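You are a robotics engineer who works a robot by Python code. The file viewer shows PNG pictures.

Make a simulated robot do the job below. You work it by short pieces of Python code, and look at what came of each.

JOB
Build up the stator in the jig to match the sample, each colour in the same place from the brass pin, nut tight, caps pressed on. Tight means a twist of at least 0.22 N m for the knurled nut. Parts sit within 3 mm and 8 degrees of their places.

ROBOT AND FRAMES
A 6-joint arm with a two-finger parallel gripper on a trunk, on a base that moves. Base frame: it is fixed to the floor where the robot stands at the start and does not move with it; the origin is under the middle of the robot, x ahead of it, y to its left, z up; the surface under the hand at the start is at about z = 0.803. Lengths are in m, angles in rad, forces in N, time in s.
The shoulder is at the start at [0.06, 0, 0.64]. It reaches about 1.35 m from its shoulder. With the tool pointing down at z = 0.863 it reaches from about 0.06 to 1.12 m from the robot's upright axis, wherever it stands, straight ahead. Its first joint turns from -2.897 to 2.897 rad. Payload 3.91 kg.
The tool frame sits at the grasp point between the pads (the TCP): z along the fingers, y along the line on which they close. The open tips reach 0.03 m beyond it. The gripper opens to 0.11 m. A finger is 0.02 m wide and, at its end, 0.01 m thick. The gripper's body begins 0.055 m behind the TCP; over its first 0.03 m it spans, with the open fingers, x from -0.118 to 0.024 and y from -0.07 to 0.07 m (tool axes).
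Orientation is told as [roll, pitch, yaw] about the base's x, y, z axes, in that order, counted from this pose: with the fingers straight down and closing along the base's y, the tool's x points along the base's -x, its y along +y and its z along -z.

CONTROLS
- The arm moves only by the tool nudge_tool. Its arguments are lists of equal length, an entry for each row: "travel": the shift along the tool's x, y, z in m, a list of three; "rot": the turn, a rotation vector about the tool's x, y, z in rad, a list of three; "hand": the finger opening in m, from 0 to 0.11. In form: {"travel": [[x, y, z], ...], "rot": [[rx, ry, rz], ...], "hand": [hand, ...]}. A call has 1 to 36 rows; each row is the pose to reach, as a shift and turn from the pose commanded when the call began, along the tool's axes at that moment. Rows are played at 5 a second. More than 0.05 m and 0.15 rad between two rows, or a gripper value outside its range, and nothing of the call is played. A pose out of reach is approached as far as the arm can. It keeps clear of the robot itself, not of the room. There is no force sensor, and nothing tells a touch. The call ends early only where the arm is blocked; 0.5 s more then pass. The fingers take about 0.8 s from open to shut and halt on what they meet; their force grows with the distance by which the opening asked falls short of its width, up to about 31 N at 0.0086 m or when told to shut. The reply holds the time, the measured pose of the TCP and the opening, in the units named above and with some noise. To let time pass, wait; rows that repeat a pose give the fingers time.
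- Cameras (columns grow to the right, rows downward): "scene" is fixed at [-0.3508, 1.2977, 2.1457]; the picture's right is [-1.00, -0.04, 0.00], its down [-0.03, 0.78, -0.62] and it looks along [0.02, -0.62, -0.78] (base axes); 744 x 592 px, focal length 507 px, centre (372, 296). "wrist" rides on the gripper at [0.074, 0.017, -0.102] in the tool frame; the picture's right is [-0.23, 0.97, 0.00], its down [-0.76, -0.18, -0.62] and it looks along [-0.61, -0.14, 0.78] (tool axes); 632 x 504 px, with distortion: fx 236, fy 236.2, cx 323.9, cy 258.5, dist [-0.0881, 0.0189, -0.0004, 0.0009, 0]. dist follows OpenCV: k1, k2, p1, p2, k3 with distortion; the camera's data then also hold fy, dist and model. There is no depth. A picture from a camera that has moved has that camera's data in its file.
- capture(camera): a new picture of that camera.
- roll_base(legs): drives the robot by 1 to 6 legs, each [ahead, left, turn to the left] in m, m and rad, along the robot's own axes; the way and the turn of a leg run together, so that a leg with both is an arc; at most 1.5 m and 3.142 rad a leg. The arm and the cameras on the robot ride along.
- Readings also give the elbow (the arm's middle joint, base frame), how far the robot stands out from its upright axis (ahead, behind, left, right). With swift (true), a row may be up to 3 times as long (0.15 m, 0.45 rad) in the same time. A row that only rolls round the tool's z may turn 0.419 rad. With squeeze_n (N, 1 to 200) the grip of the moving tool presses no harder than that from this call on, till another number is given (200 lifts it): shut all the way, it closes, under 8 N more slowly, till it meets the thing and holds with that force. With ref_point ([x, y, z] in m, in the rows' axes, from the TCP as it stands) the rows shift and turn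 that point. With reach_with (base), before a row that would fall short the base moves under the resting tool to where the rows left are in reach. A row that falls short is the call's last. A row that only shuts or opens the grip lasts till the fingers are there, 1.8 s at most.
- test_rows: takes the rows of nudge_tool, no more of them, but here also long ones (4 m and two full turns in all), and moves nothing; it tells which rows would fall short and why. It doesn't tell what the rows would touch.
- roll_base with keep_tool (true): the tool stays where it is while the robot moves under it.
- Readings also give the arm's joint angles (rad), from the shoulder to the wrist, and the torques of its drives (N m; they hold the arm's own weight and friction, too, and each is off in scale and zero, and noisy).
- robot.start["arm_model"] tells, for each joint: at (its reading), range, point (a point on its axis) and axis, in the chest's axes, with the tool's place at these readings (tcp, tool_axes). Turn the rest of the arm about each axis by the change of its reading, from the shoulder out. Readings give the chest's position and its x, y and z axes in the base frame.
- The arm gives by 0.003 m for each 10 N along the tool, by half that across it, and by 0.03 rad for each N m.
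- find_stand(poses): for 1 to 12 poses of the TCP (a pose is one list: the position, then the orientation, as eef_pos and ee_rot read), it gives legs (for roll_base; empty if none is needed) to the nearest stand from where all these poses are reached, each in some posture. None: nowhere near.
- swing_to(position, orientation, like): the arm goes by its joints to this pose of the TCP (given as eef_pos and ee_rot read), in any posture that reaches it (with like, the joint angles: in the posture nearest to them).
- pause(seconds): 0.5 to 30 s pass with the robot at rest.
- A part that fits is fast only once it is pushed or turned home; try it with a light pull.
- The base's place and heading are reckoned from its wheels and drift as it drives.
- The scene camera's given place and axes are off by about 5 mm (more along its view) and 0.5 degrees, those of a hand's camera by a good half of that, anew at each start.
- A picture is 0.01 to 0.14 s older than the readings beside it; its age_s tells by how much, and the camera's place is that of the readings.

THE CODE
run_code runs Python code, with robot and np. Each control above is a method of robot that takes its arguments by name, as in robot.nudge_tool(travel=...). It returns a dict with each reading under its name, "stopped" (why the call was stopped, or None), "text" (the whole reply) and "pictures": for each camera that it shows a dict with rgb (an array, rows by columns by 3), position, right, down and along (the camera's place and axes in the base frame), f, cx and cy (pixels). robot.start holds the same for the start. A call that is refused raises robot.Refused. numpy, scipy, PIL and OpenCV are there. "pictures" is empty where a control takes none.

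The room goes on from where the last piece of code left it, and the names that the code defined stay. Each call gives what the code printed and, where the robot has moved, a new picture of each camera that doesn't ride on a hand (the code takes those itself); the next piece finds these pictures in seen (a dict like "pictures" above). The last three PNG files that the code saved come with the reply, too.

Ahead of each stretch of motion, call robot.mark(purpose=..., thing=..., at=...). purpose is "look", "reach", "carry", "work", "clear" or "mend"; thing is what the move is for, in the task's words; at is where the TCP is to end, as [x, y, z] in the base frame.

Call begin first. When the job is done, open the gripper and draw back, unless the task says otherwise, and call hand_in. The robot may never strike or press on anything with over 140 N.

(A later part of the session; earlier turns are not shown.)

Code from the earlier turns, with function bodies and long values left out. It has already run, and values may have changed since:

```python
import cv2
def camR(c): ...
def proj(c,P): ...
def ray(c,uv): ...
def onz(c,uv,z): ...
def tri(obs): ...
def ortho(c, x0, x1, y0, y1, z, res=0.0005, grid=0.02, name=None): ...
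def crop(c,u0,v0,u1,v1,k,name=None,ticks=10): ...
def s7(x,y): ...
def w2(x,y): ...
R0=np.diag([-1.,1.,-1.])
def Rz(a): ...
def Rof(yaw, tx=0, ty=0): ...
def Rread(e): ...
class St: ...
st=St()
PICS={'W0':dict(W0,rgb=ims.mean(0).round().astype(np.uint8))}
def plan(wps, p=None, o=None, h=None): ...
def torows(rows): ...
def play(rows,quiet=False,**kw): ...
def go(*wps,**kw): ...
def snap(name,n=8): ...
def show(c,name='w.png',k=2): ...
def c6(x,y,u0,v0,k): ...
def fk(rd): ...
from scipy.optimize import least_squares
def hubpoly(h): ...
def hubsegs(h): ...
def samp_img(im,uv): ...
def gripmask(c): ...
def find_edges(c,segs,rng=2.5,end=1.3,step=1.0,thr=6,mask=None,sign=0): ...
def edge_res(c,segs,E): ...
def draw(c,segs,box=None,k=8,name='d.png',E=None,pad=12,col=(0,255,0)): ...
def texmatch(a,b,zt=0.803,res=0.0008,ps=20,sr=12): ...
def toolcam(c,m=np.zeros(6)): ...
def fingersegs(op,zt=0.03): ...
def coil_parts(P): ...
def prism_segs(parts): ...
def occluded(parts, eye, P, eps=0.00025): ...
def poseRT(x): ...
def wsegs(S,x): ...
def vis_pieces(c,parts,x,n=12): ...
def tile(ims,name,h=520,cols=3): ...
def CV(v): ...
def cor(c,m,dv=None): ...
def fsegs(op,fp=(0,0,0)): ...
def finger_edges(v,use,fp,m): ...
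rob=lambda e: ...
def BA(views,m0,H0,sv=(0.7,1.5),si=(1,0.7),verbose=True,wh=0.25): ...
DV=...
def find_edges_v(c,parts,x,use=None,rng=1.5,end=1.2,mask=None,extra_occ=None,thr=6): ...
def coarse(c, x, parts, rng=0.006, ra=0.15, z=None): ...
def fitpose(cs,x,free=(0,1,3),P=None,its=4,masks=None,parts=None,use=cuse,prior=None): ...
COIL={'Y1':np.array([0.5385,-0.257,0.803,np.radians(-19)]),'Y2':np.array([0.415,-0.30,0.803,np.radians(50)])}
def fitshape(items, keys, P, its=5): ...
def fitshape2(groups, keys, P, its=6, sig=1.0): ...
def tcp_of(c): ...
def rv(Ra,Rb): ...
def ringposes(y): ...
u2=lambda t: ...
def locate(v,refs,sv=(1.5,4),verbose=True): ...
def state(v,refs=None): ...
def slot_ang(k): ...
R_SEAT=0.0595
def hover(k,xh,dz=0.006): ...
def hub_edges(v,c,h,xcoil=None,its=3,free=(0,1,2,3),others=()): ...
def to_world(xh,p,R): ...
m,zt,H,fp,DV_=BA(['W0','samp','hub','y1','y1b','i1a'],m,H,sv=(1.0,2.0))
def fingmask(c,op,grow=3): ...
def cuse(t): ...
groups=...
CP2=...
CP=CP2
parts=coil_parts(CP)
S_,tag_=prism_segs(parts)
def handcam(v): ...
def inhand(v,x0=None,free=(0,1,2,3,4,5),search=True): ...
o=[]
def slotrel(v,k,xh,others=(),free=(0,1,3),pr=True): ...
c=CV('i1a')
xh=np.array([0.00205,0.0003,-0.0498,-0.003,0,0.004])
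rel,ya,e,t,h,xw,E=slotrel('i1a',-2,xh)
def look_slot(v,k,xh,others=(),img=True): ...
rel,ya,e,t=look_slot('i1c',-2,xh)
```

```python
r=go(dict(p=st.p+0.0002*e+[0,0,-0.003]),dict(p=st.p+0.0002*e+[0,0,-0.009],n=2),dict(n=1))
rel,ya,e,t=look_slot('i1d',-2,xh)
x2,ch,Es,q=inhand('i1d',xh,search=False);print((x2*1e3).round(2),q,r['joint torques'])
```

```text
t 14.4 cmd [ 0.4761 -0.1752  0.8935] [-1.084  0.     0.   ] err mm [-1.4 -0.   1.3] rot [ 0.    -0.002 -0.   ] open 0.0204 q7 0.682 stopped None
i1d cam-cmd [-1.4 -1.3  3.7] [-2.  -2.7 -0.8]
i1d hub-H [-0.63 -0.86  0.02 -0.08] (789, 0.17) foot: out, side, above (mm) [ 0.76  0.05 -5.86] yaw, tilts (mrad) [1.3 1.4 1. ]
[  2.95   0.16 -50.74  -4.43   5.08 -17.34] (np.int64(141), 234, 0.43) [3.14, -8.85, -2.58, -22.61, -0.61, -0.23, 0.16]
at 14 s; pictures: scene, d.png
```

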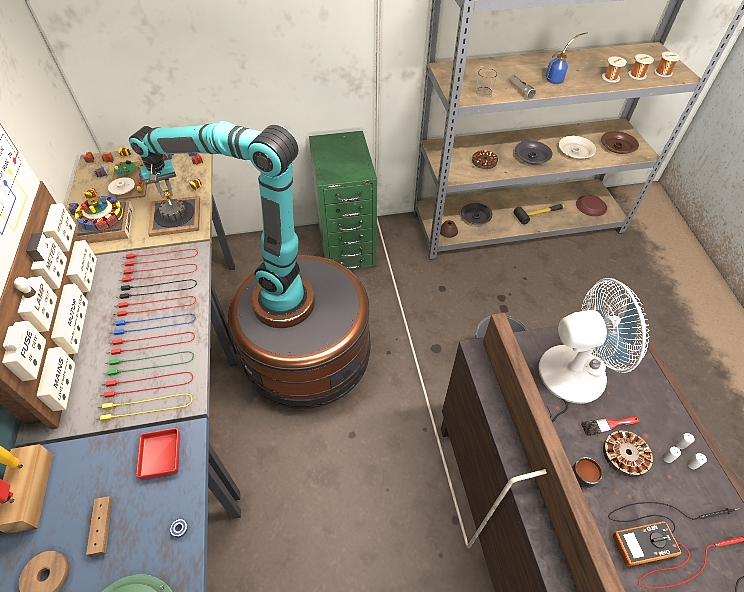

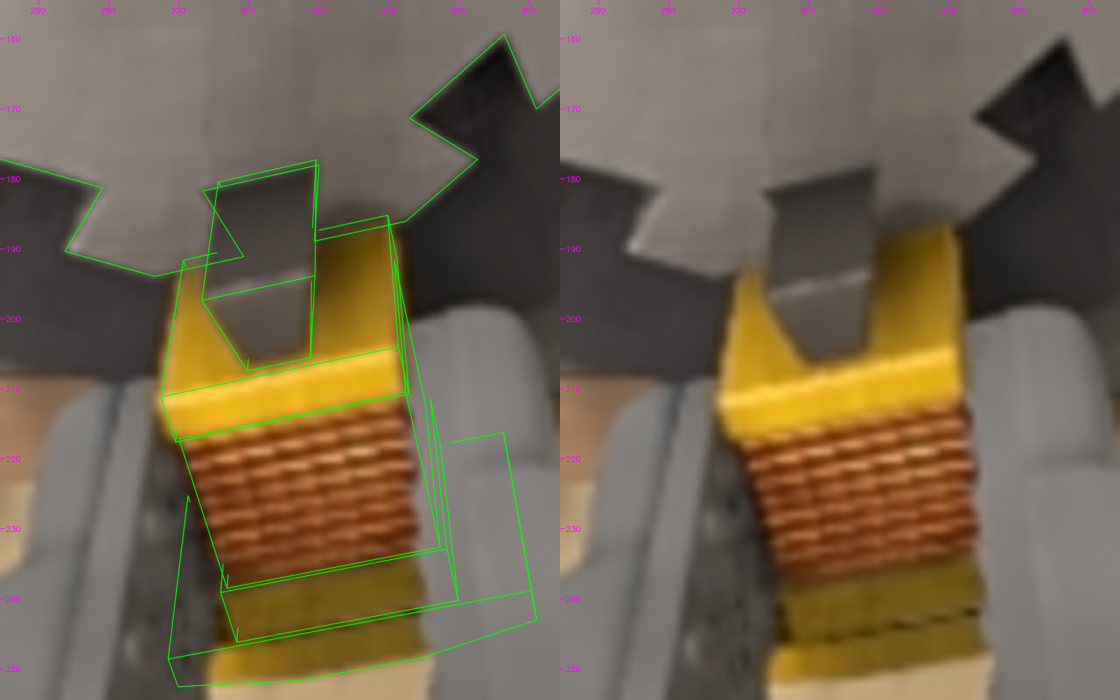

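```python
def circ(cx,cy,z,r,n=48,a0=0):
    a=a0+np.arange(n+1)*2*np.pi/n;V=np.c_[cx+r*np.cos(a),cy+r*np.sin(a),np.full(n+1,z)];return np.stack([V[:-1],V[1:]],1)
for z in(0.820,0.824,0.828):
    out=[]
    for v,pts in(('hub',[(240,97),(409,97),(325,193),(323,3)]),('i1a',[(198.3,78),(408,82)]),('y1',[(437,88.5),(365,62)])):
        P=onz(CV(v),np.array(pts),z);out+=list(np.linalg.norm(P[:,:2]-H[:2],axis=1)*1e3)
    print(z,np.round(out,1))
y=np.array([0.824,0.071]);cs=[CV(v) for v in('hub','i1a','y1','W0')]
for it in range(5):
    Es=[find_edges(c,circ(H[0],H[1],*y),rng=3 if it<2 else 1.5,end=0.5,mask=gripmask(c),thr=8) for c in cs]
    s=least_squares(lambda y:np.concatenate([rob(edge_res(c,circ(H[0],H[1],*y),E)/0.3) for c,E in zip(cs,Es)]),y,x_scale=1e-3);y=s.x
print(y,np.median(abs(s.fun)));ZSEAT=y[0]
tile([draw(c,circ(H[0],H[1],*y),k=4,name=None,E=E) for c,E in zip(cs,Es)],'d.png',h=500,cols=2)
```

```text
0.82 [74.3 74.8 75.1 73.7 74.4 75.2 73.6 73.9]
0.824 [73.2 73.6 73.3 73.  72.8 74.  73.4 74.4]
0.828 [72.2 72.3 71.6 72.2 71.1 72.8 73.2 74.9]
[0.82494031 0.07342752] 0.7834365647607666
at 14 s; pictures: none, as the robot has not moved
```

```python
robot.mark(purpose='work',thing='yellow coil',at=(st.p+[0,0,-0.023]).round(4).tolist())
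r=go(dict(p=st.p-0.0004*e+[0,0,-0.020],v=0.007),dict(p=st.p-0.0004*e+[0,0,-0.026],n=2),dict(n=1))
rel,ya,e,t=look_slot('i1e',-2,xh);print(r['joint torques'])
```

```text
t 15.6 cmd [ 0.4759 -0.1748  0.8675] [-1.084  0.     0.   ] err mm [-0.8  0.4  6.1] rot [-0.003 -0.001 -0.001] open 0.0204 q7 0.688 stopped None
i1e cam-cmd [-0.6 -0.6  8.5] [-3.9 -0.2 -0.9]
i1e hub-H [ 0.07 -0.33  0.68  0.65] (835, 0.18) foot: out, side, above (mm) [  0.33   0.03 -27.74] yaw, tilts (mrad) [ 0.4 -1.6  0.5]
[0.87, -5.0, -2.22, -17.35, 0.37, -0.75, 0.14]
at 16 s; pictures: scene, d.png
```

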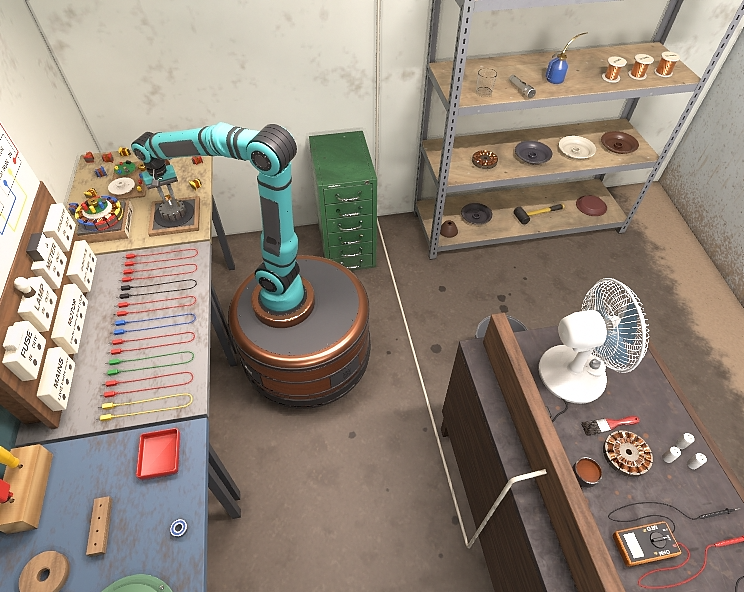

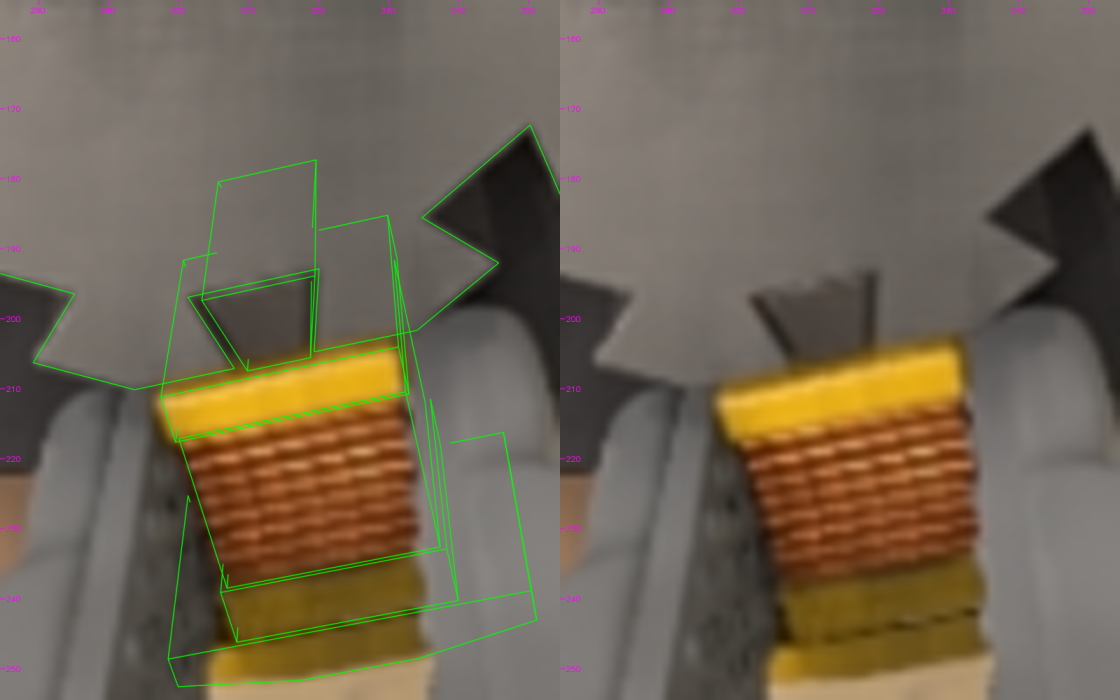

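```python
r=go(dict(p=st.p+[0,0,0.0095],n=2),dict(n=2))
rel,ya,e,t=look_slot('i1f',-2,xh);print(r['joint torques'])
```

```text
t 16.6 cmd [ 0.4759 -0.1748  0.877 ] [-1.084  0.     0.   ] err mm [-0.1  0.1  1. ] rot [-0.001 -0.    -0.001] open 0.0204 q7 0.684 stopped None
i1f cam-cmd [-1.  -0.8  1.8] [-1.9 -1.4 -0.4]
i1f hub-H [-0.7  -0.4  -0.04  0.08] (833, 0.18) foot: out, side, above (mm) [  0.54   0.38 -24.13] yaw, tilts (mrad) [1.5 0.4 1.6]
[2.73, -9.97, -2.1, -22.66, -0.18, -0.3, 0.12]
at 17 s; pictures: scene, d.png
```

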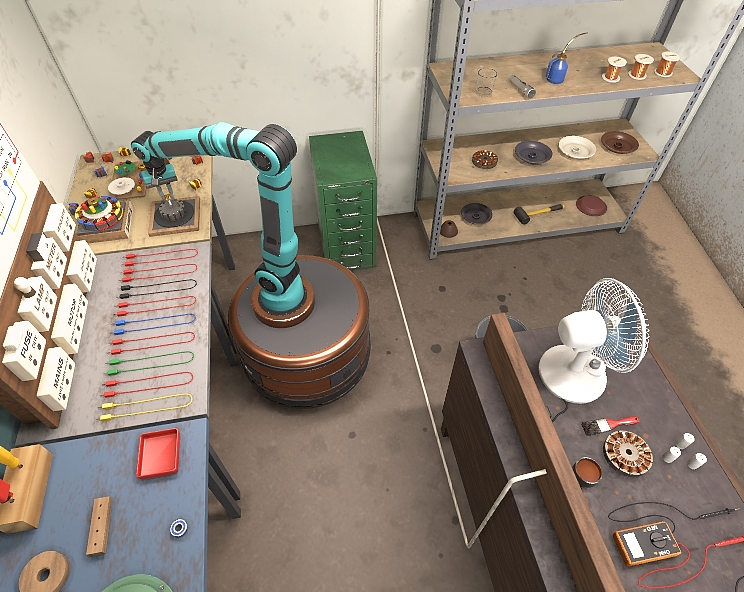

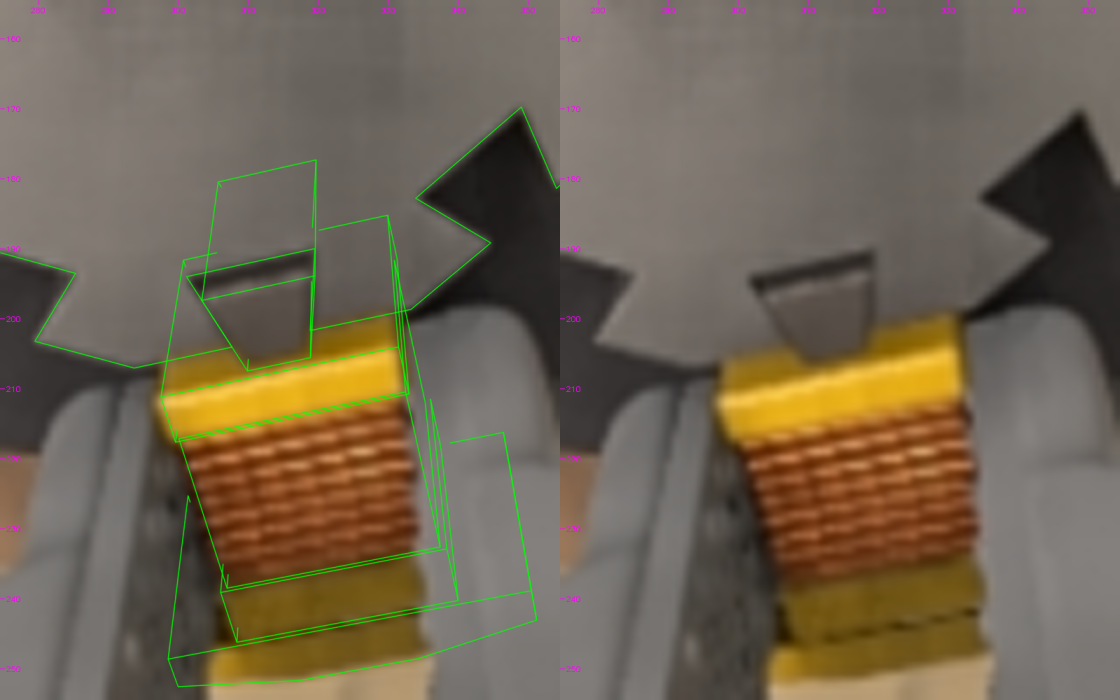

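```python
r=go(dict(p=st.p+[0,0,-0.0135],v=0.006),dict(n=2))
rel,ya,e,t=look_slot('i1g',-2,xh,img=False);print(r['joint torques'])
a1=crop(PICS['i1g'],275,165,355,255,8)
r=go(dict(p=st.p+[0,0,0.0118],v=0.006),dict(n=2))
rel,ya,e,t=look_slot('i1h',-2,xh,img=False);print(r['joint torques'])
tile([a1,crop(PICS['i1h'],275,165,355,255,8)],'d.png',h=700)
```

```text
t 17.6 cmd [ 0.4759 -0.1748  0.8635] [-1.084  0.     0.   ] err mm [-1.9  0.1  9.8] rot [-0.005  0.001 -0.001] open 0.0204 q7 0.689 stopped None
i1g cam-cmd [-0.3 -0.2 12.5] [-4.8 -0.7 -1. ]
i1g hub-H [ 0.23 -0.27  0.78  0.6 ] (825, 0.18) foot: out, side, above (mm) [  0.12   0.27 -27.78] yaw, tilts (mrad) [ 0.4 -1.6 -0.6]
[0.64, 1.26, -2.34, -10.21, 0.61, -1.01, 0.18]
t 18.5 cmd [ 0.4759 -0.1748  0.8753] [-1.084  0.     0.   ] err mm [-0.5 -0.3  0.3] rot [-0.     0.001  0.001] open 0.0204 q7 0.686 stopped None
i1h cam-cmd [-0.1 -1.6  0.9] [-2.2 -0.2  1.3]
i1h hub-H [ 0.03 -1.23 -0.84  1.54] (831, 0.18) foot: out, side, above (mm) [  0.58   0.4  -25.92] yaw, tilts (mrad) [ 1.8 -0.8  1.9]
[2.36, -10.15, -2.42, -24.31, 0.14, -0.8, 0.19]
at 19 s; pictures: scene, d.png
```

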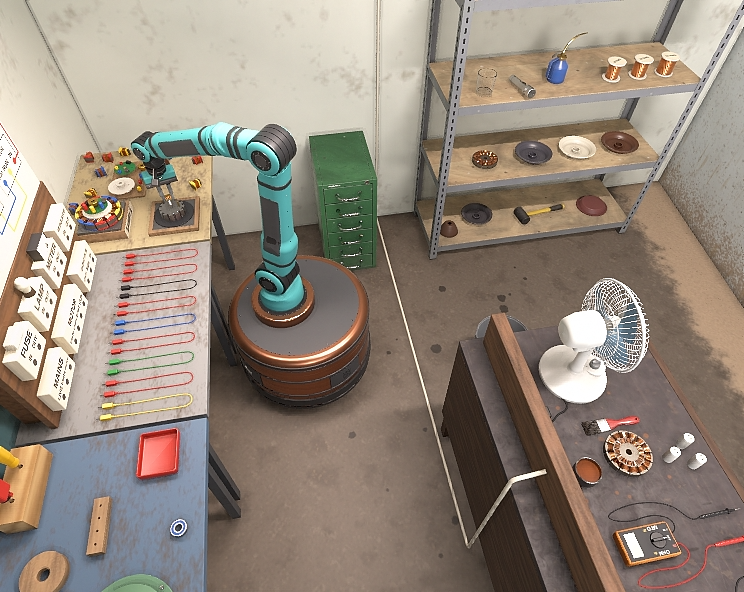

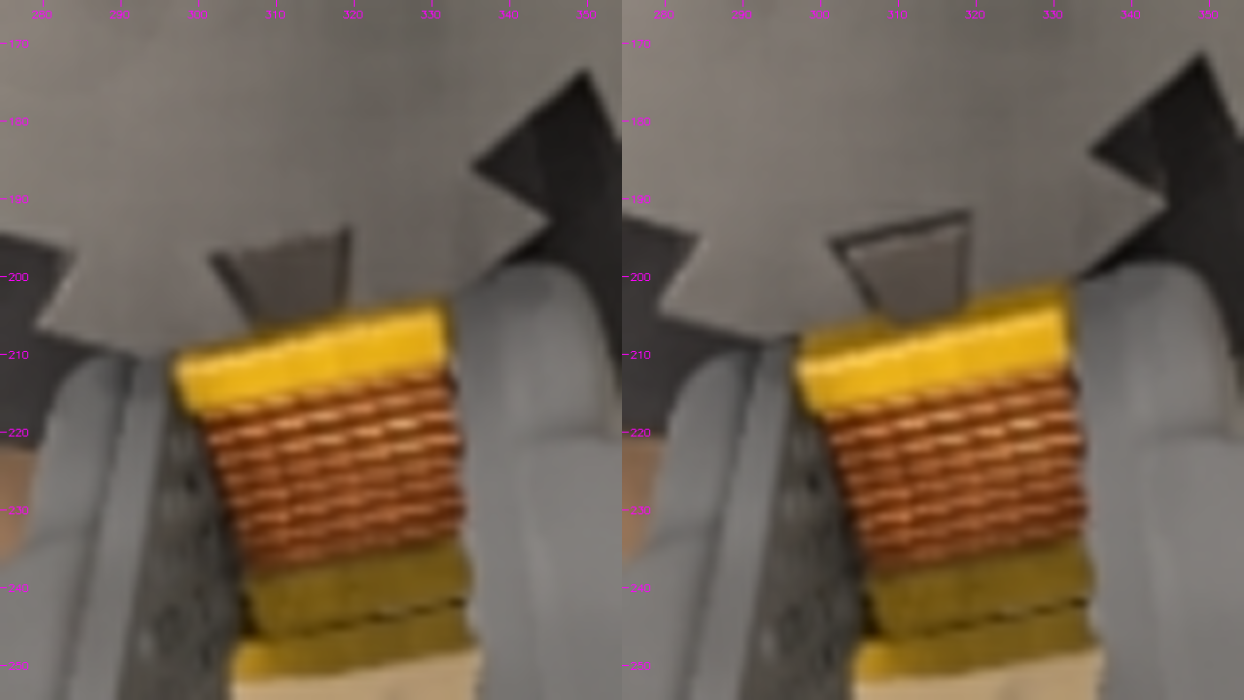

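```python
def coarse_multi(cs,x,rng=0.012,angs=None,stp=0.001):
    G=[]
    for c in cs:
        im=cv2.GaussianBlur(c['rgbf'],(0,0),0.8);G.append((cv2.Sobel(im,cv2.CV_32F,1,0),cv2.Sobel(im,cv2.CV_32F,0,1),gripmask(c).astype(np.float32)))
    g=np.arange(-rng,rng+1e-9,stp);D=np.stack(np.meshgrid(g,g,[0.],indexing='ij'),-1).reshape(-1,3);best=(-1,None)
    for a in angs:
        x1=np.array(x,float);x1[3]=a;tot=0
        for c,(gx,gy,mk) in zip(cs,G):
            pc=vis_pieces(c,parts,x1,n=4);mid=pc.mean(1);u=proj(c,pc);d=u[:,1]-u[:,0];L=np.linalg.norm(d,axis=1)+1e-6;nr=np.c_[-d[:,1],d[:,0]]/L[:,None]
            uv=proj(c,mid[None]+D[:,None]).astype(np.float32);rm=lambda I:cv2.remap(I,uv[...,0],uv[...,1],cv2.INTER_LINEAR)
            A_=rm(gx)*nr[None,:,0,None]+rm(gy)*nr[None,:,1,None]
            tot=tot+(np.sqrt(np.linalg.norm(A_,axis=-1))*rm(mk)*L).sum(1)/L.sum()
        k=tot.argmax()
        if tot[k]>best[0]: x1[:3]+=D[k];best=(tot[k],x1)
    return best[1]
G0={'R1':(0.577,-0.392,-130,['W0','samp']),'R2':(0.44,-0.46,-150,['W0','y1','hub']),'B1':(0.568,-0.492,-78,['W0','samp']),'B2':(0.48,-0.52,100,['W0','y1','hub']),
'Y3':(0.80,-0.232,85,['W0','samp','i1a']),'B4':(0.83,-0.143,-85,['W0','samp']),'B3':(0.812,-0.365,None,['W0']),'R3':(0.815,-0.462,None,['W0']),'R4':(0.895,-0.46,None,['W0']),'Y4':(0.765,-0.51,None,['samp'])}
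o=[]
for k_,(x_,y_,a_,vs) in G0.items():
    cs=[CV(v) for v in vs]
    angs=np.radians(np.arange(-180,180,6) if a_ is None else a_+np.arange(-30,31,4))
    x=coarse_multi(cs,[x_,y_,0.8036,0],angs=angs,rng=0.014 if a_ is not None else 0.02)
    COIL[k_]=x;print(k_,x[:2].round(4),np.degrees(x[3]).round(1))
    for c in cs[:2]:
        pc=vis_pieces(c,parts,x);mid=proj(c,pc).reshape(-1,2).mean(0).astype(int);rr=int(np.abs(proj(c,pc).reshape(-1,2)-mid).max())+6
        o.append(draw(c,pc,box=[max(0,mid[0]-rr),mid[1]-rr,max(0,mid[0]-rr)+2*rr,mid[1]+rr],k=10,name=None))
tile(o,'d.png',h=330,cols=4)
```

```text
R1 [ 0.581 -0.388] -128.0
R2 [ 0.447 -0.462] -140.0
B1 [ 0.578 -0.494] -76.0
B2 [ 0.484 -0.521] 110.0
Y3 [ 0.808 -0.228] 71.0
B4 [ 0.842 -0.141] -91.0
B3 [ 0.82  -0.361] -144.0
R3 [ 0.835 -0.451] -24.0
R4 [ 0.875 -0.44 ] -180.0
Y4 [ 0.77  -0.502] 6.0
at 19 s; pictures: d.png
```

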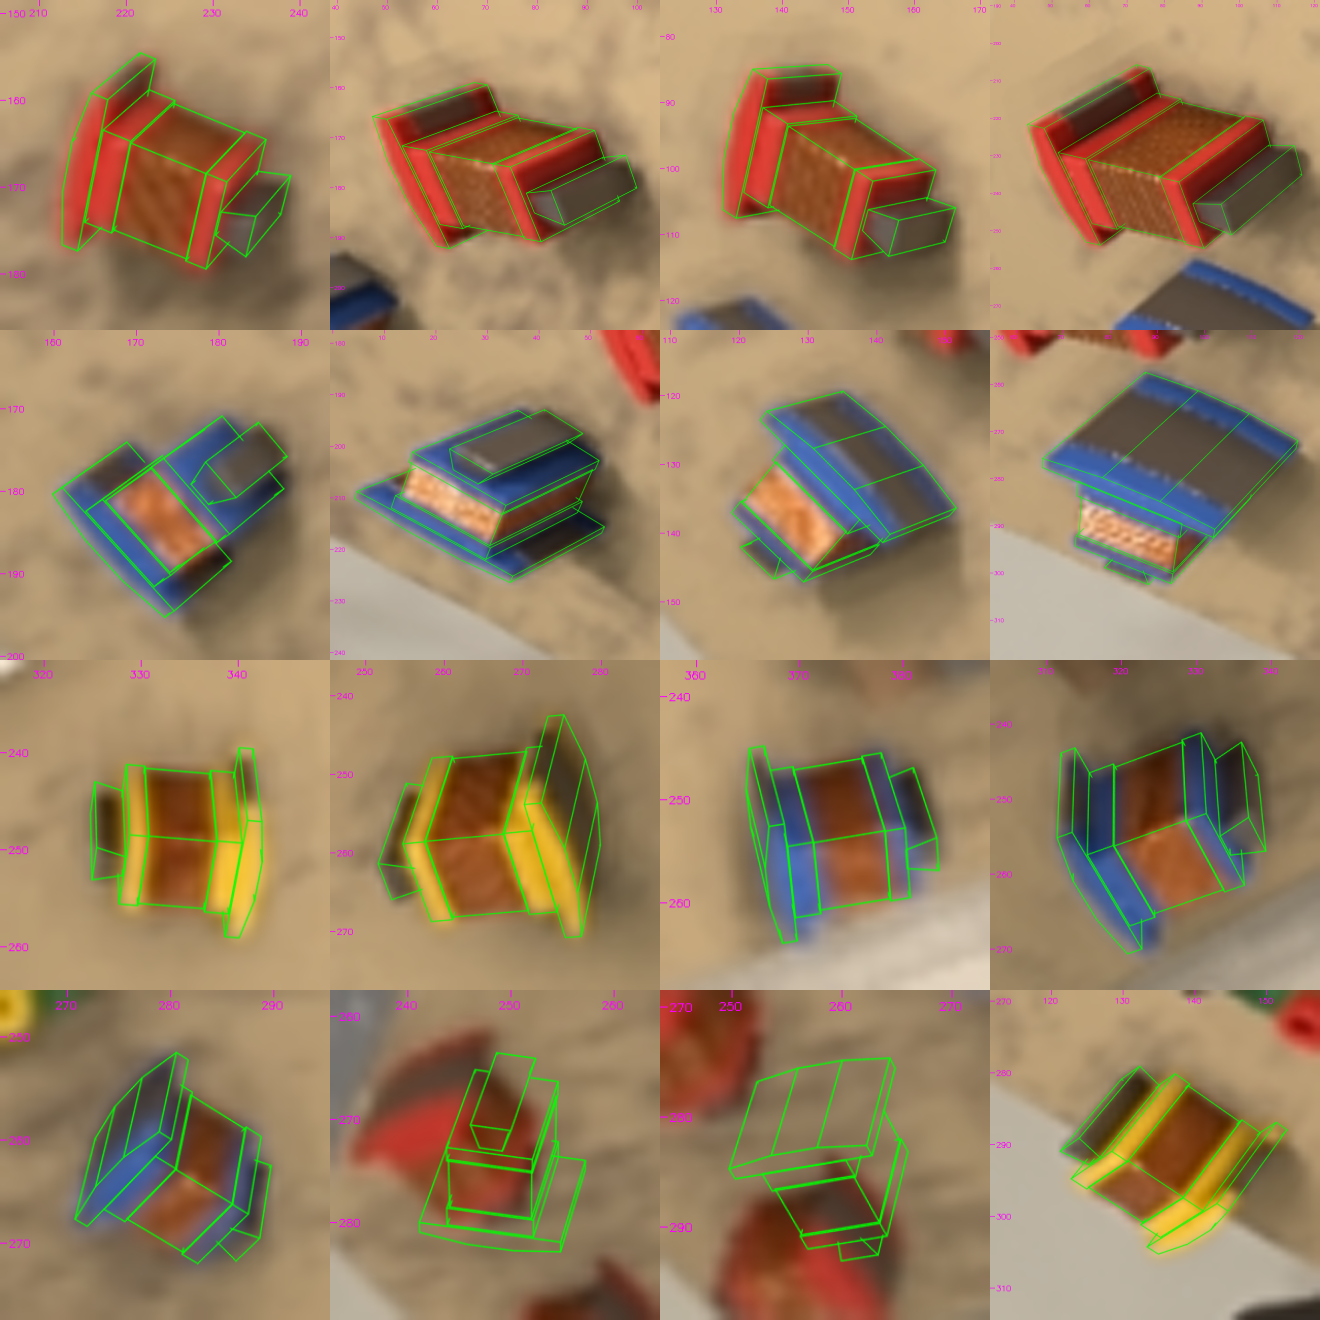

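```python
def smooth(wps,vmax=0.045,wmax=0.14,rad=0.025,v0=0.012,v1=0.008,acc=0.014):
    # wps: list of (p, o or yaw, h); corners rounded, speed ramped
    N=[np.r_[st.p,st.o,st.h]]
    for p,o,h in wps: N.append(np.r_[p,(o,0,0) if np.isscalar(o) else o,h])
    D=[N[0]]
    for i in range(1,len(N)):
        if i<len(N)-1:
            la=np.linalg.norm((N[i]-N[i-1])[:3]);lb=np.linalg.norm((N[i+1]-N[i])[:3])
            a=N[i]+(N[i-1]-N[i])*min(0.5,rad/max(la,1e-6));b=N[i]+(N[i+1]-N[i])*min(0.5,rad/max(lb,1e-6));s=D[-1]
            D+=[s+(a-s)*t for t in np.linspace(0,1,60)[1:]]+[(1-t)**2*a+2*t*(1-t)*N[i]+t*t*b for t in np.linspace(0,1,30)[1:]]
        else: s=D[-1];D+=[s+(N[i]-s)*t for t in np.linspace(0,1,60)[1:]]
    D=np.array(D);ds=np.linalg.norm(np.diff(D[:,:3],axis=0),axis=1);da=np.linalg.norm(np.diff(D[:,3:6],axis=0),axis=1)
    S=np.r_[0,np.cumsum(ds)];sm=(S[1:]+S[:-1])/2
    v=np.minimum(vmax,np.minimum(np.sqrt(v0**2+2*acc*sm),np.sqrt(v1**2+2*acc*0.7*(S[-1]-sm))))
    T=np.r_[0,np.cumsum(np.maximum(ds/v,da/wmax)+1e-9)];n=int(np.ceil(T[-1]))
    Q=np.array([np.interp(np.linspace(0,T[-1],n+1)[1:],T,D[:,j]) for j in range(7)]).T
    return [(q[:3].copy(),q[3:6].copy(),float(q[6])) for q in Q]
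def hold(rows,n=2): return rows+[rows[-1]]*n
WD=np.array([np.cos(np.radians(12.3)),np.sin(np.radians(12.3)),0]);WALL=0.838
def body_pts(h,held=0):
    P=[[x,s*(h/2+y),z] for x in(-0.01,0.01) for s in(-1,1) for y,z in((0,0.03),(0.011,0.03),(0.016,0),(0.018,-0.05))]
    P+=[[x,y,z] for x in(-0.024,0.024) for y in np.linspace(-0.06,0.06,5) for z in(-0.055,-0.13)]
    P+=[[x,y,z] for x in(-0.118,-0.09,-0.06) for y in np.linspace(-0.05,0.05,5) for z in(-0.055,-0.12)]
    P+=[[x,0.017+y,z] for x in(0.06,0.095) for y in(-0.02,0.02) for z in(-0.085,-0.125)]
    if held: P+=[[x,y,held] for x,y in((0.02,0.005),(0.02,-0.005),(-0.02,0.017),(-0.02,-0.017),(0,0))]
    return np.array(P)
def clearance(rows,held=0,skip=()):
    pa=H[3]+np.radians(195)
    obs={'stud':(H[0],H[1],0.007,0.888),'pin':(H[0]+0.028*np.cos(pa),H[1]+0.028*np.sin(pa),0.003,0.879),'ring':(H[0],H[1],0.079,0.855),'sample':(0.690,-0.062,0.082,0.890),'sample top':(0.690,-0.062,0.045,0.935),
     'disc':(0.698,-0.277,0.05,0.84),'board':(0.725,-0.392,0.045,0.84),'nut':(0.652,-0.40,0.018,0.836),'caps':(0.632,-0.295,0.05,0.84)}
    obs.update({k:(x[0],x[1],0.024,0.833) for k,x in COIL.items()});out={}
    dense=[(a[0]+(b[0]-a[0])*t,a[1]+(b[1]-a[1])*t,b[2]) for a,b in zip([(st.p,st.o,st.h)]+rows[:-1],rows) for t in(0.25,0.5,0.75,1)]
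    for i,(p,o,h) in enumerate(dense):
        W=p+body_pts(h,held)@Rof(*o).T;d={'wall':WALL-(W@WD).max()}
        pn=W@np.array([-WD[1],WD[0],0]);d['panel']=np.maximum(-0.055-pn,0.59-W@WD).min()
        for k,(x,y,r_,z) in obs.items():
            if k not in skip: d[k]=np.maximum(np.hypot(W[:,0]-x,W[:,1]-y)-r_,W[:,2]-z).min()
        for k,v in d.items():
            if v<out.get(k,(0.015,))[0]: out[k]=(round(float(v),4),i//4)
    return out
OFF=np.array([-0.0007,0.0004,0.002])   # true minus commanded, at the jig
GD=0.0085
def grasp_pose(x,u=-0.0018):
    e=np.array([np.cos(x[3]),np.sin(x[3]),0]);p=np.array(x[:3])+u*e;p[2]=0.8036+CP['h']-GD+0.03;return p
def wrap_near(a,ref): return a+2*np.pi*np.round((ref-a)/(2*np.pi))
PLACED={-2:'Y'};COIL.pop('Y1',None);COIL['Y2']=np.array([0.4133,-0.3024,0.8036,0.880])
COIL['R3']=np.array([0.822,-0.462,0.8036,np.pi]);COIL['R4']=np.array([0.90,-0.46,0.8036,1.9])
robot.mark(purpose='clear',thing='yellow coil',at=(st.p+[0,0,0.03]).round(4).tolist())
r=go(dict(p=st.p+[0,0,-0.003]),dict(n=1),dict(h=0.032))
x=COIL['R2'];g=grasp_pose(x);pre=g+[0,0,0.026]
rows=hold(smooth([(st.p+[0,0,0.045],st.o[0],0.034),(pre+[0.003,0.02,0.035],x[3],0.04),(pre,x[3],0.04)]),1)
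print(len(rows),clearance(rows))
robot.mark(purpose='reach',thing='red coil',at=g.round(4).tolist())
r=play(rows);c=snap('r2a',12);show(c)
```

```text
t 19.4 cmd [ 0.4759 -0.1748  0.8723] [-1.084  0.     0.   ] err mm [0.1 0.1 1.6] rot [ 0.     0.004 -0.   ] open 0.0324 q7 0.686 stopped None
15 {'ring': (-0.0083, 0)}
t 23.5 cmd [ 0.4484 -0.4608  0.8792] [-2.443  0.     0.   ] err mm [-1.1 -1.   1.2] rot [-0.    -0.004  0.   ] open 0.0392 q7 1.567 stopped None
at 24 s; pictures: scene, w.png
```

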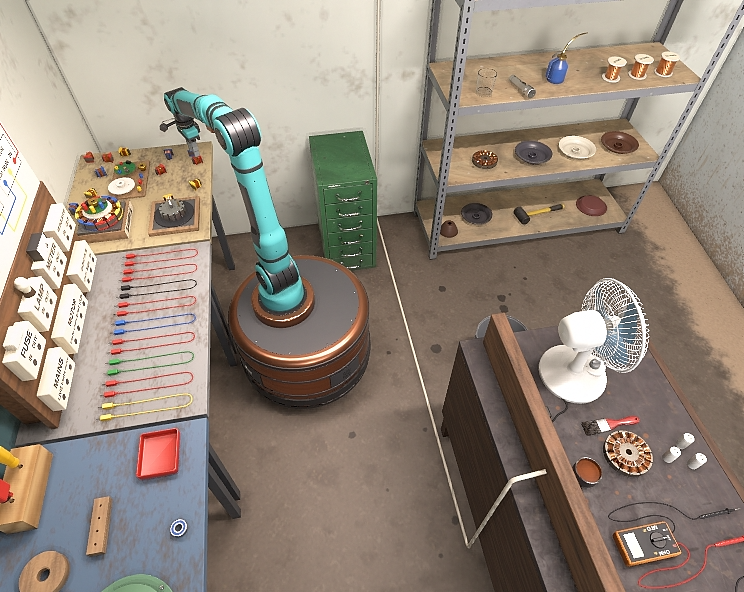

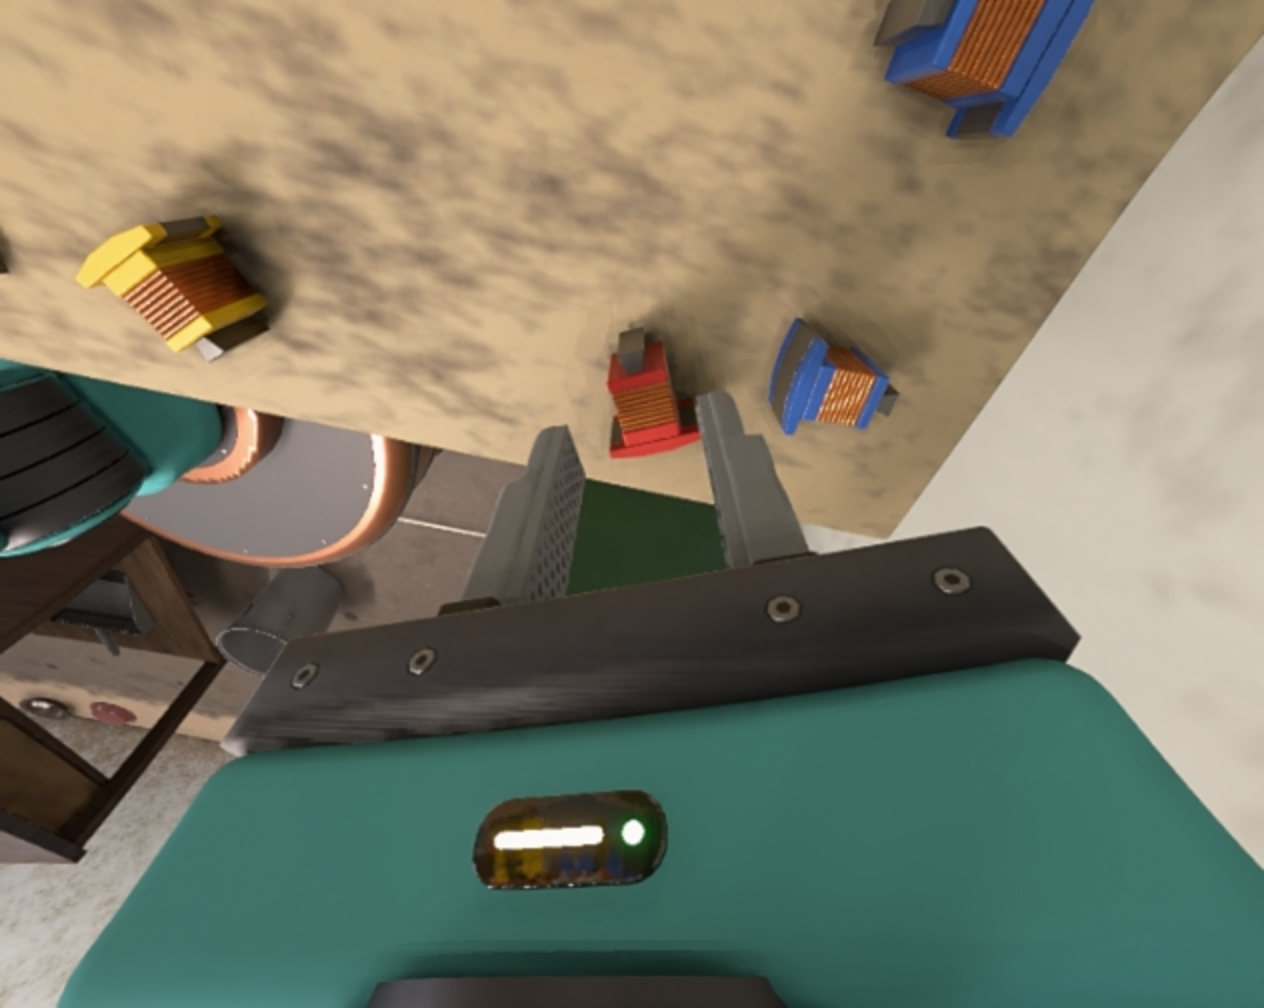

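```python
REFS=['W0','samp','hub','y1','y1b']
def safe_locate(v,extra=()):
    try: locate(v,REFS+list(extra))
    except Exception as ex: DV[v]=np.zeros(6);print('no texture',ex)
def pregrasp(v,key,rng=0.005,ra=12):
    safe_locate(v);c=CV(v);p,R=tcp_of(c);print('vis-cmd',((p-st.p)*1e3).round(1),rv(R,Rof(*st.o)).round(1))
    x=COIL[key].copy();x=coarse_multi([c],x,rng=rng,angs=x[3]+np.radians(np.arange(-ra,ra+1,3)),stp=0.0007)
    mk=fingmask(c,c['read']['opening'])
    x,Es,q=fitpose([c],x,masks=[mk],use=cuse);x4,_,q4=fitpose([c],x,free=(0,1,2,3),masks=[mk],use=cuse)
    print(key,x.round(4),np.degrees(x[3]).round(1),q,'free z',x4.round(4));COIL[key]=x
    return x,p,draw(c,vis_pieces(c,parts,x),k=7,name=None,box=[275,145,365,255],E=Es[0]),q
def grip(key,x,ptrue,v,ty=0.0):
    g=grasp_pose(x);d=ptrue-st.p;d[:2]*=0.6;d[2]=0.5*d[2]+0.5*0.0028;tg=g-d;yaw=wrap_near(x[3],st.o[0])
    r=go(dict(p=tg+[0,0,0.012],yaw=yaw,h=0.036,v=0.015),dict(p=tg+[0,0,0.003],h=0.034),dict(p=tg,h=0.033),dict(n=1),dict(h=0.0))
    return after_grip(key,v)
def after_grip(key,v):
    c=snap(v,16);safe_locate(v,[v[:-1]+'a']);p,R=tcp_of(CV(v))
    zb=0.8036-p[2]
    ch=handcam(v);mk=fingmask(ch,c['read']['opening'],3);x=COIL[key];x0=np.r_[((R@R0).T@(x[:3]-p))[0],0.0002,zb,0,0,0]
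    xh,Es,q=fitpose([ch],x0,free=(0,1,2,3,4,5),its=5,masks=[mk],use=cuse,prior=(x0,np.array([.002,.001,.0002,.01,.004,.006])))
    print('in hand',(xh*1e3).round(2),q,'table says z',round(zb*1e3,2),'open',c['read']['opening'])
    return xh,draw(ch,vis_pieces(ch,parts,xh),k=7,name=None,box=[275,145,365,255],E=Es[0])
x,pt,i1,q=pregrasp('r2a','R2');assert q[1]<0.6
xh,i2=grip('R2',x,pt,'r2b');tile([i1,i2],'d.png',h=700)
```

```text
r2a n 119 dv [ 0.19  1.12  1.24  3.75 -0.11 -3.45] +- [0.41 0.39 0.17 1.98 2.26 0.61] res 0.051
vis-cmd [-1.4  1.   2.1] [ 2.3 -4.3  0.2]
R2 [ 0.4476 -0.4623  0.8036 -2.4256] -139.0 (353, 0.4) free z [ 0.4475 -0.4624  0.8033 -2.425 ]
t 25.2 cmd [ 0.4498 -0.4618  0.8508] [-2.426  0.     0.   ] err mm [0.2 0.8 1.9] rot [ 0.004  0.001 -0.001] open 0.0204 q7 1.555 stopped None
r2b n 118 dv [ 1.02  2.81  0.42  4.37 -0.86 -2.36] +- [0.32 0.35 0.2  1.91 2.11 0.83] res 0.043
in hand [  3.57   0.5  -49.77   9.66   5.04  -2.22] (242, 0.48) table says z -49.81 open 0.0204
at 25 s; pictures: scene, d.png
```

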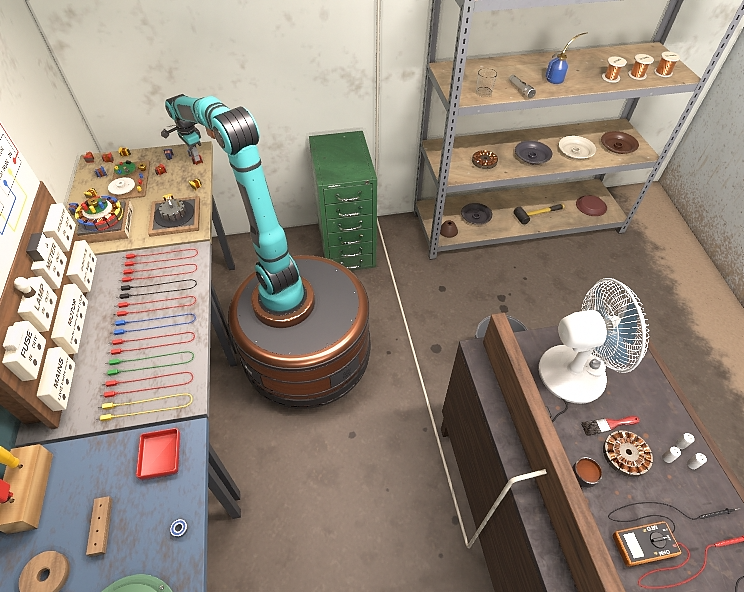

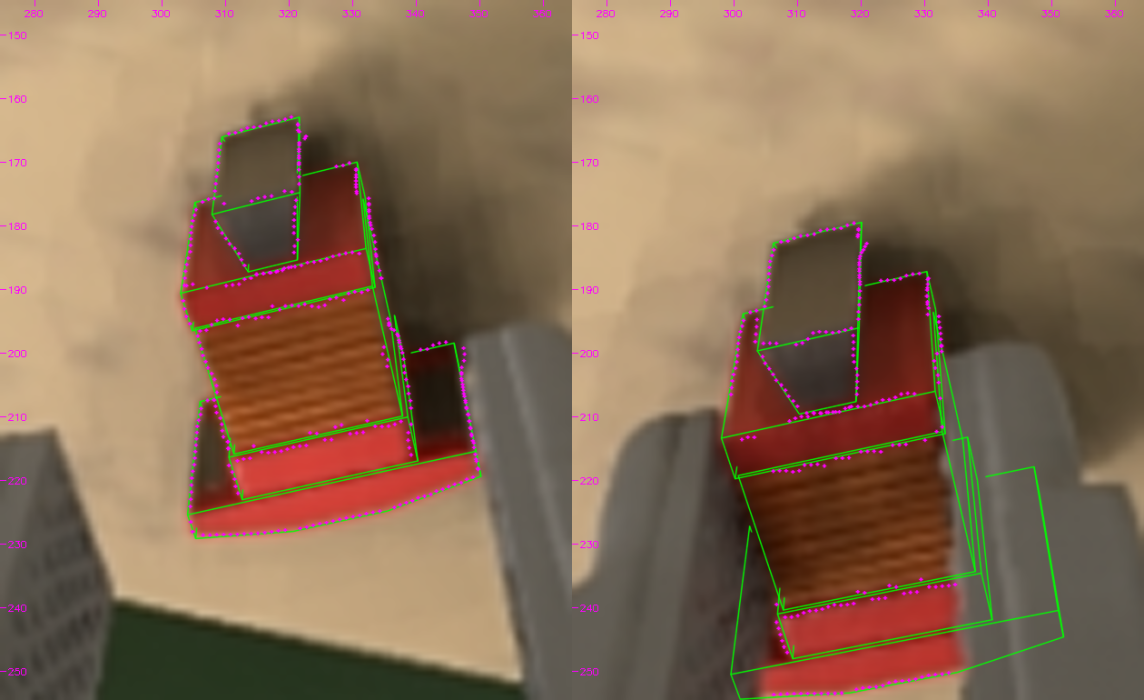

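```python
R_SEAT=0.0597
def placed_poses(): return [np.array([H[0]+R_SEAT*np.cos(slot_ang(k)),H[1]+R_SEAT*np.sin(slot_ang(k)),H[2]-0.0282,slot_ang(k)]) for k in PLACED]
def refit_hand(v,xh):
    ch=handcam(v);mk=fingmask(ch,PICS[v]['read']['opening'],3);x0=xh.copy();x0[3]=0;x0[4]=0
    x,Es,q=fitpose([ch],x0,free=(0,1,2,3,4,5),its=4,masks=[mk],use=cuse,prior=(x0,np.array([.001,.001,.0001,.001,.001,.003])))
    return x,q
def carry(key,k,xh,via=None,dz=0.0035):
    x=xh.copy();x[3]=0;p,a=hover(k,x,dz);p=p-OFF;COIL.pop(key,None)
    top=p[2]+0.012;d=p-st.p;d[2]=0;u=d/np.linalg.norm(d)
    w=[(np.r_[st.p[:2],top-0.005]+0.004*u,st.o[0],0)]+[(np.array(q[:3]),q[3],0) for q in (via or [])]+[(np.r_[p[:2],top],a,0),(p,a,0)]
    rows=hold(smooth(w,v1=0.004),2);cl=clearance(rows,held=-xh[2]);print(len(rows),cl)
    assert all(v[0]>0.002 for n,v in cl.items()),cl
    robot.mark(purpose='carry',thing={'R':'red','Y':'yellow','B':'blue'}[key[0]]+' coil',at=(p-[0,0,0.032]).round(4).tolist())
    return play(rows)
OLOG=[]
def look_slot(v,k,xh,refit=True):
    c=snap(v,12);DV[v]=np.zeros(6)
    if refit:
        x2,q=refit_hand(v,xh);print('in hand',(x2*1e3).round(2),q)
    else: x2=xh
    rel,ya,e,t,h,xw,E=slotrel(v,k,x2,placed_poses());c=CV(v);p,R=tcp_of(c)
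    off=p-(h-H)[:3]-st.p;OLOG.append((v,k,off));print('   true-cmd',(off*1e3).round(2),'torq',c['read']['joint torques'])
    return rel,e,t,x2,draw(c,np.concatenate([hubsegs(h),vis_pieces(c,parts,xw)]),k=7,name=None,box=[270,150,360,255])
r=carry('R2',-4,xh)
rel,e,t,xh,i1=look_slot('r2c',-4,xh);tile([i1,PICS['r2c']['rgb'][0:330,150:480]],'d.png',h=700)
```

```text
13 {'ring': (0.0003, 12)}
Traceback (most recent call last):
  File "code37", line 25, in <module>
    r=carry('R2',-4,xh)
  File "code37", line 13, in carry
    assert all(v[0]>0.002 for n,v in cl.items()),cl
           ~~~^^^^^^^^^^^^^^^^^^^^^^^^^^^^^^^^^^
AssertionError: {'ring': (0.0003, 12)}
at 25 s; pictures: none, as the robot has not moved
```

```python
def carry(key,k,xh,via=None,dz=0.0035,skip=()):
    x=xh.copy();x[3]=0;p,a=hover(k,x,dz);p=p-OFF;COIL.pop(key,None)
    top=p[2]+0.012;d=p-st.p;d[2]=0;u=d/np.linalg.norm(d)
    w=[(np.r_[st.p[:2],top-0.005]+0.004*u,st.o[0],0)]+[(np.array(q[:3]),q[3],0) for q in (via or [])]+[(np.r_[p[:2],top],a,0),(p,a,0)]
    rows=hold(smooth(w,v1=0.004),2);cl=clearance([(a_+OFF,b_,0.0204) for a_,b_,c_ in rows],held=-xh[2],skip=skip);print(len(rows),cl)
    assert all(v[0]>0.0015 for n,v in cl.items()),cl
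    robot.mark(purpose='carry',thing={'R':'red','Y':'yellow','B':'blue'}[key[0]]+' coil',at=(p-[0,0,0.032]).round(4).tolist())
    return play(rows)
r=carry('R2',-4,xh)
rel,e,t,xh,i1=look_slot('r2c',-4,xh);tile([i1,PICS['r2c']['rgb'][0:330,150:480]],'d.png',h=700)
```

```text
13 {'ring': (0.0023, 12)}
t 28.6 cmd [ 0.4189 -0.1716  0.905 ] [-2.136  0.     0.   ] err mm [-1.   2.  -0.5] rot [-0.001  0.001 -0.002] open 0.0204 q7 1.695 stopped None
in hand [  3.54   0.48 -49.82   0.14   1.82  -1.36] (228, 0.5)
r2c hub-H [-0.03 -1.94 -1.03  2.34] (683, 0.18) foot: out, side, above (mm) [-0.38 -1.11  2.91] yaw, tilts (mrad) [-3.5  5.7 -3.9]
   true-cmd [-1.46  1.44  1.01] torq [2.86, -3.63, -2.22, -22.61, -0.32, -0.31, 0.12]
at 29 s; pictures: scene, d.png
```

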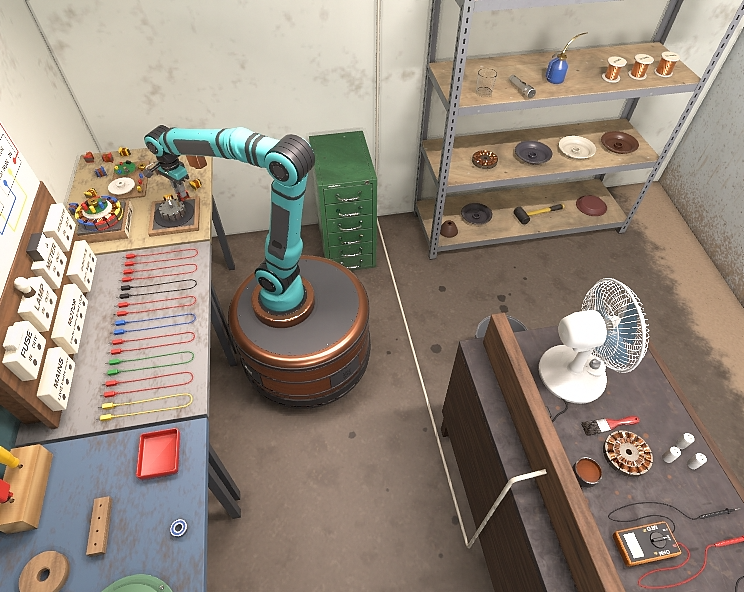

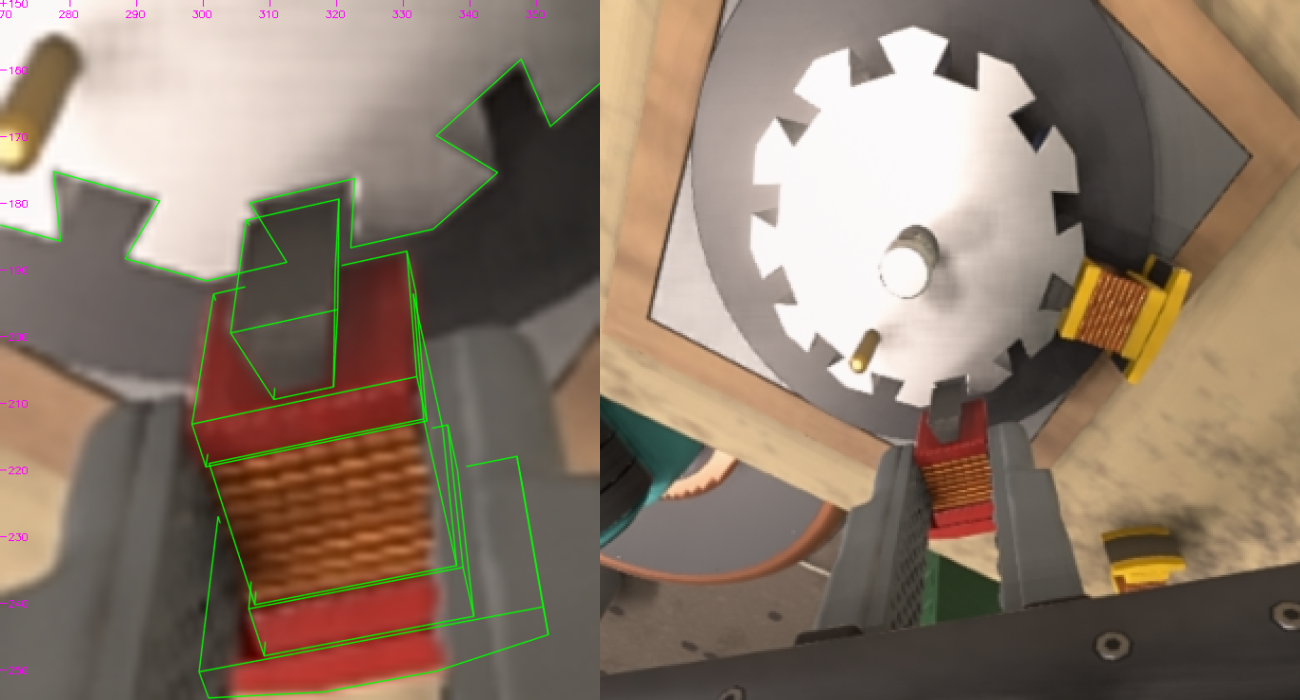

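```python
NAME={'R':'red','Y':'yellow','B':'blue'}
def good(rel): return abs(rel[1])<0.00042 and -0.00055<rel[0]<0.0006
def align(tag,k,xh,rel,e,t,gain=0.75,n=4):
    ims=[]
    for i in range(n):
        if good(rel): break
        dz=-max(0,min(rel[2]-0.0016,0.004))
        go(dict(p=st.p-gain*(rel[0]*e+rel[1]*t)+[0,0,dz]),dict(n=2),quiet=True)
        rel,e,t,xh,im=look_slot(tag+str(i),k,xh);ims.append(im)
    return rel,e,t,xh,ims
def slide(tag,k,xh,rel,e,t,depth):
    # lower till the dovetail's lower end is depth under the hub's top
    p0=st.p-0.5*(rel[0]*e+rel[1]*t);d=rel[2]+depth
    go(dict(p=p0-[0,0,rel[2]+0.004],v=0.003),dict(p=p0-[0,0,d],v=0.007),dict(n=2))
    return look_slot(tag,k,xh,refit=False)
rel,e,t,xh,ims_=align('r2d',-4,xh,rel,e,t)
if good(rel):
    rel,e,t,xh,im=slide('r2e',-4,xh,rel,e,t,0.0300);ims_.append(im)
tile(ims_,'d.png',h=600)
```

```text
in hand [  3.49   0.47 -49.83   0.22   1.95   0.18] (236, 0.5)
r2d0 hub-H [-1.03 -0.47  0.97 -0.37] (681, 0.17) foot: out, side, above (mm) [-0.36  0.04  2.13] yaw, tilts (mrad) [-3.3  4.6 -2.1]
   true-cmd [-1.15  1.49  1.52] torq [2.36, -3.93, -2.23, -22.86, -0.24, -0.36, 0.14]
t 31.2 cmd [ 0.4194 -0.1724  0.8716] [-2.136  0.     0.   ] err mm [0.3 1.4 2.6] rot [ 0.001  0.    -0.003] open 0.0204 q7 1.691 stopped None
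r2e hub-H [-0.62 -0.46 -0.73  3.99] (768, 0.19) foot: out, side, above (mm) [  0.19   0.58 -27.74] yaw, tilts (mrad) [-5.1  1.5 -1.9]
   true-cmd [-0.56  0.67  3.78] torq [2.62, -2.46, -2.12, -21.87, -0.3, -0.69, 0.17]
at 31 s; pictures: scene, d.png
```

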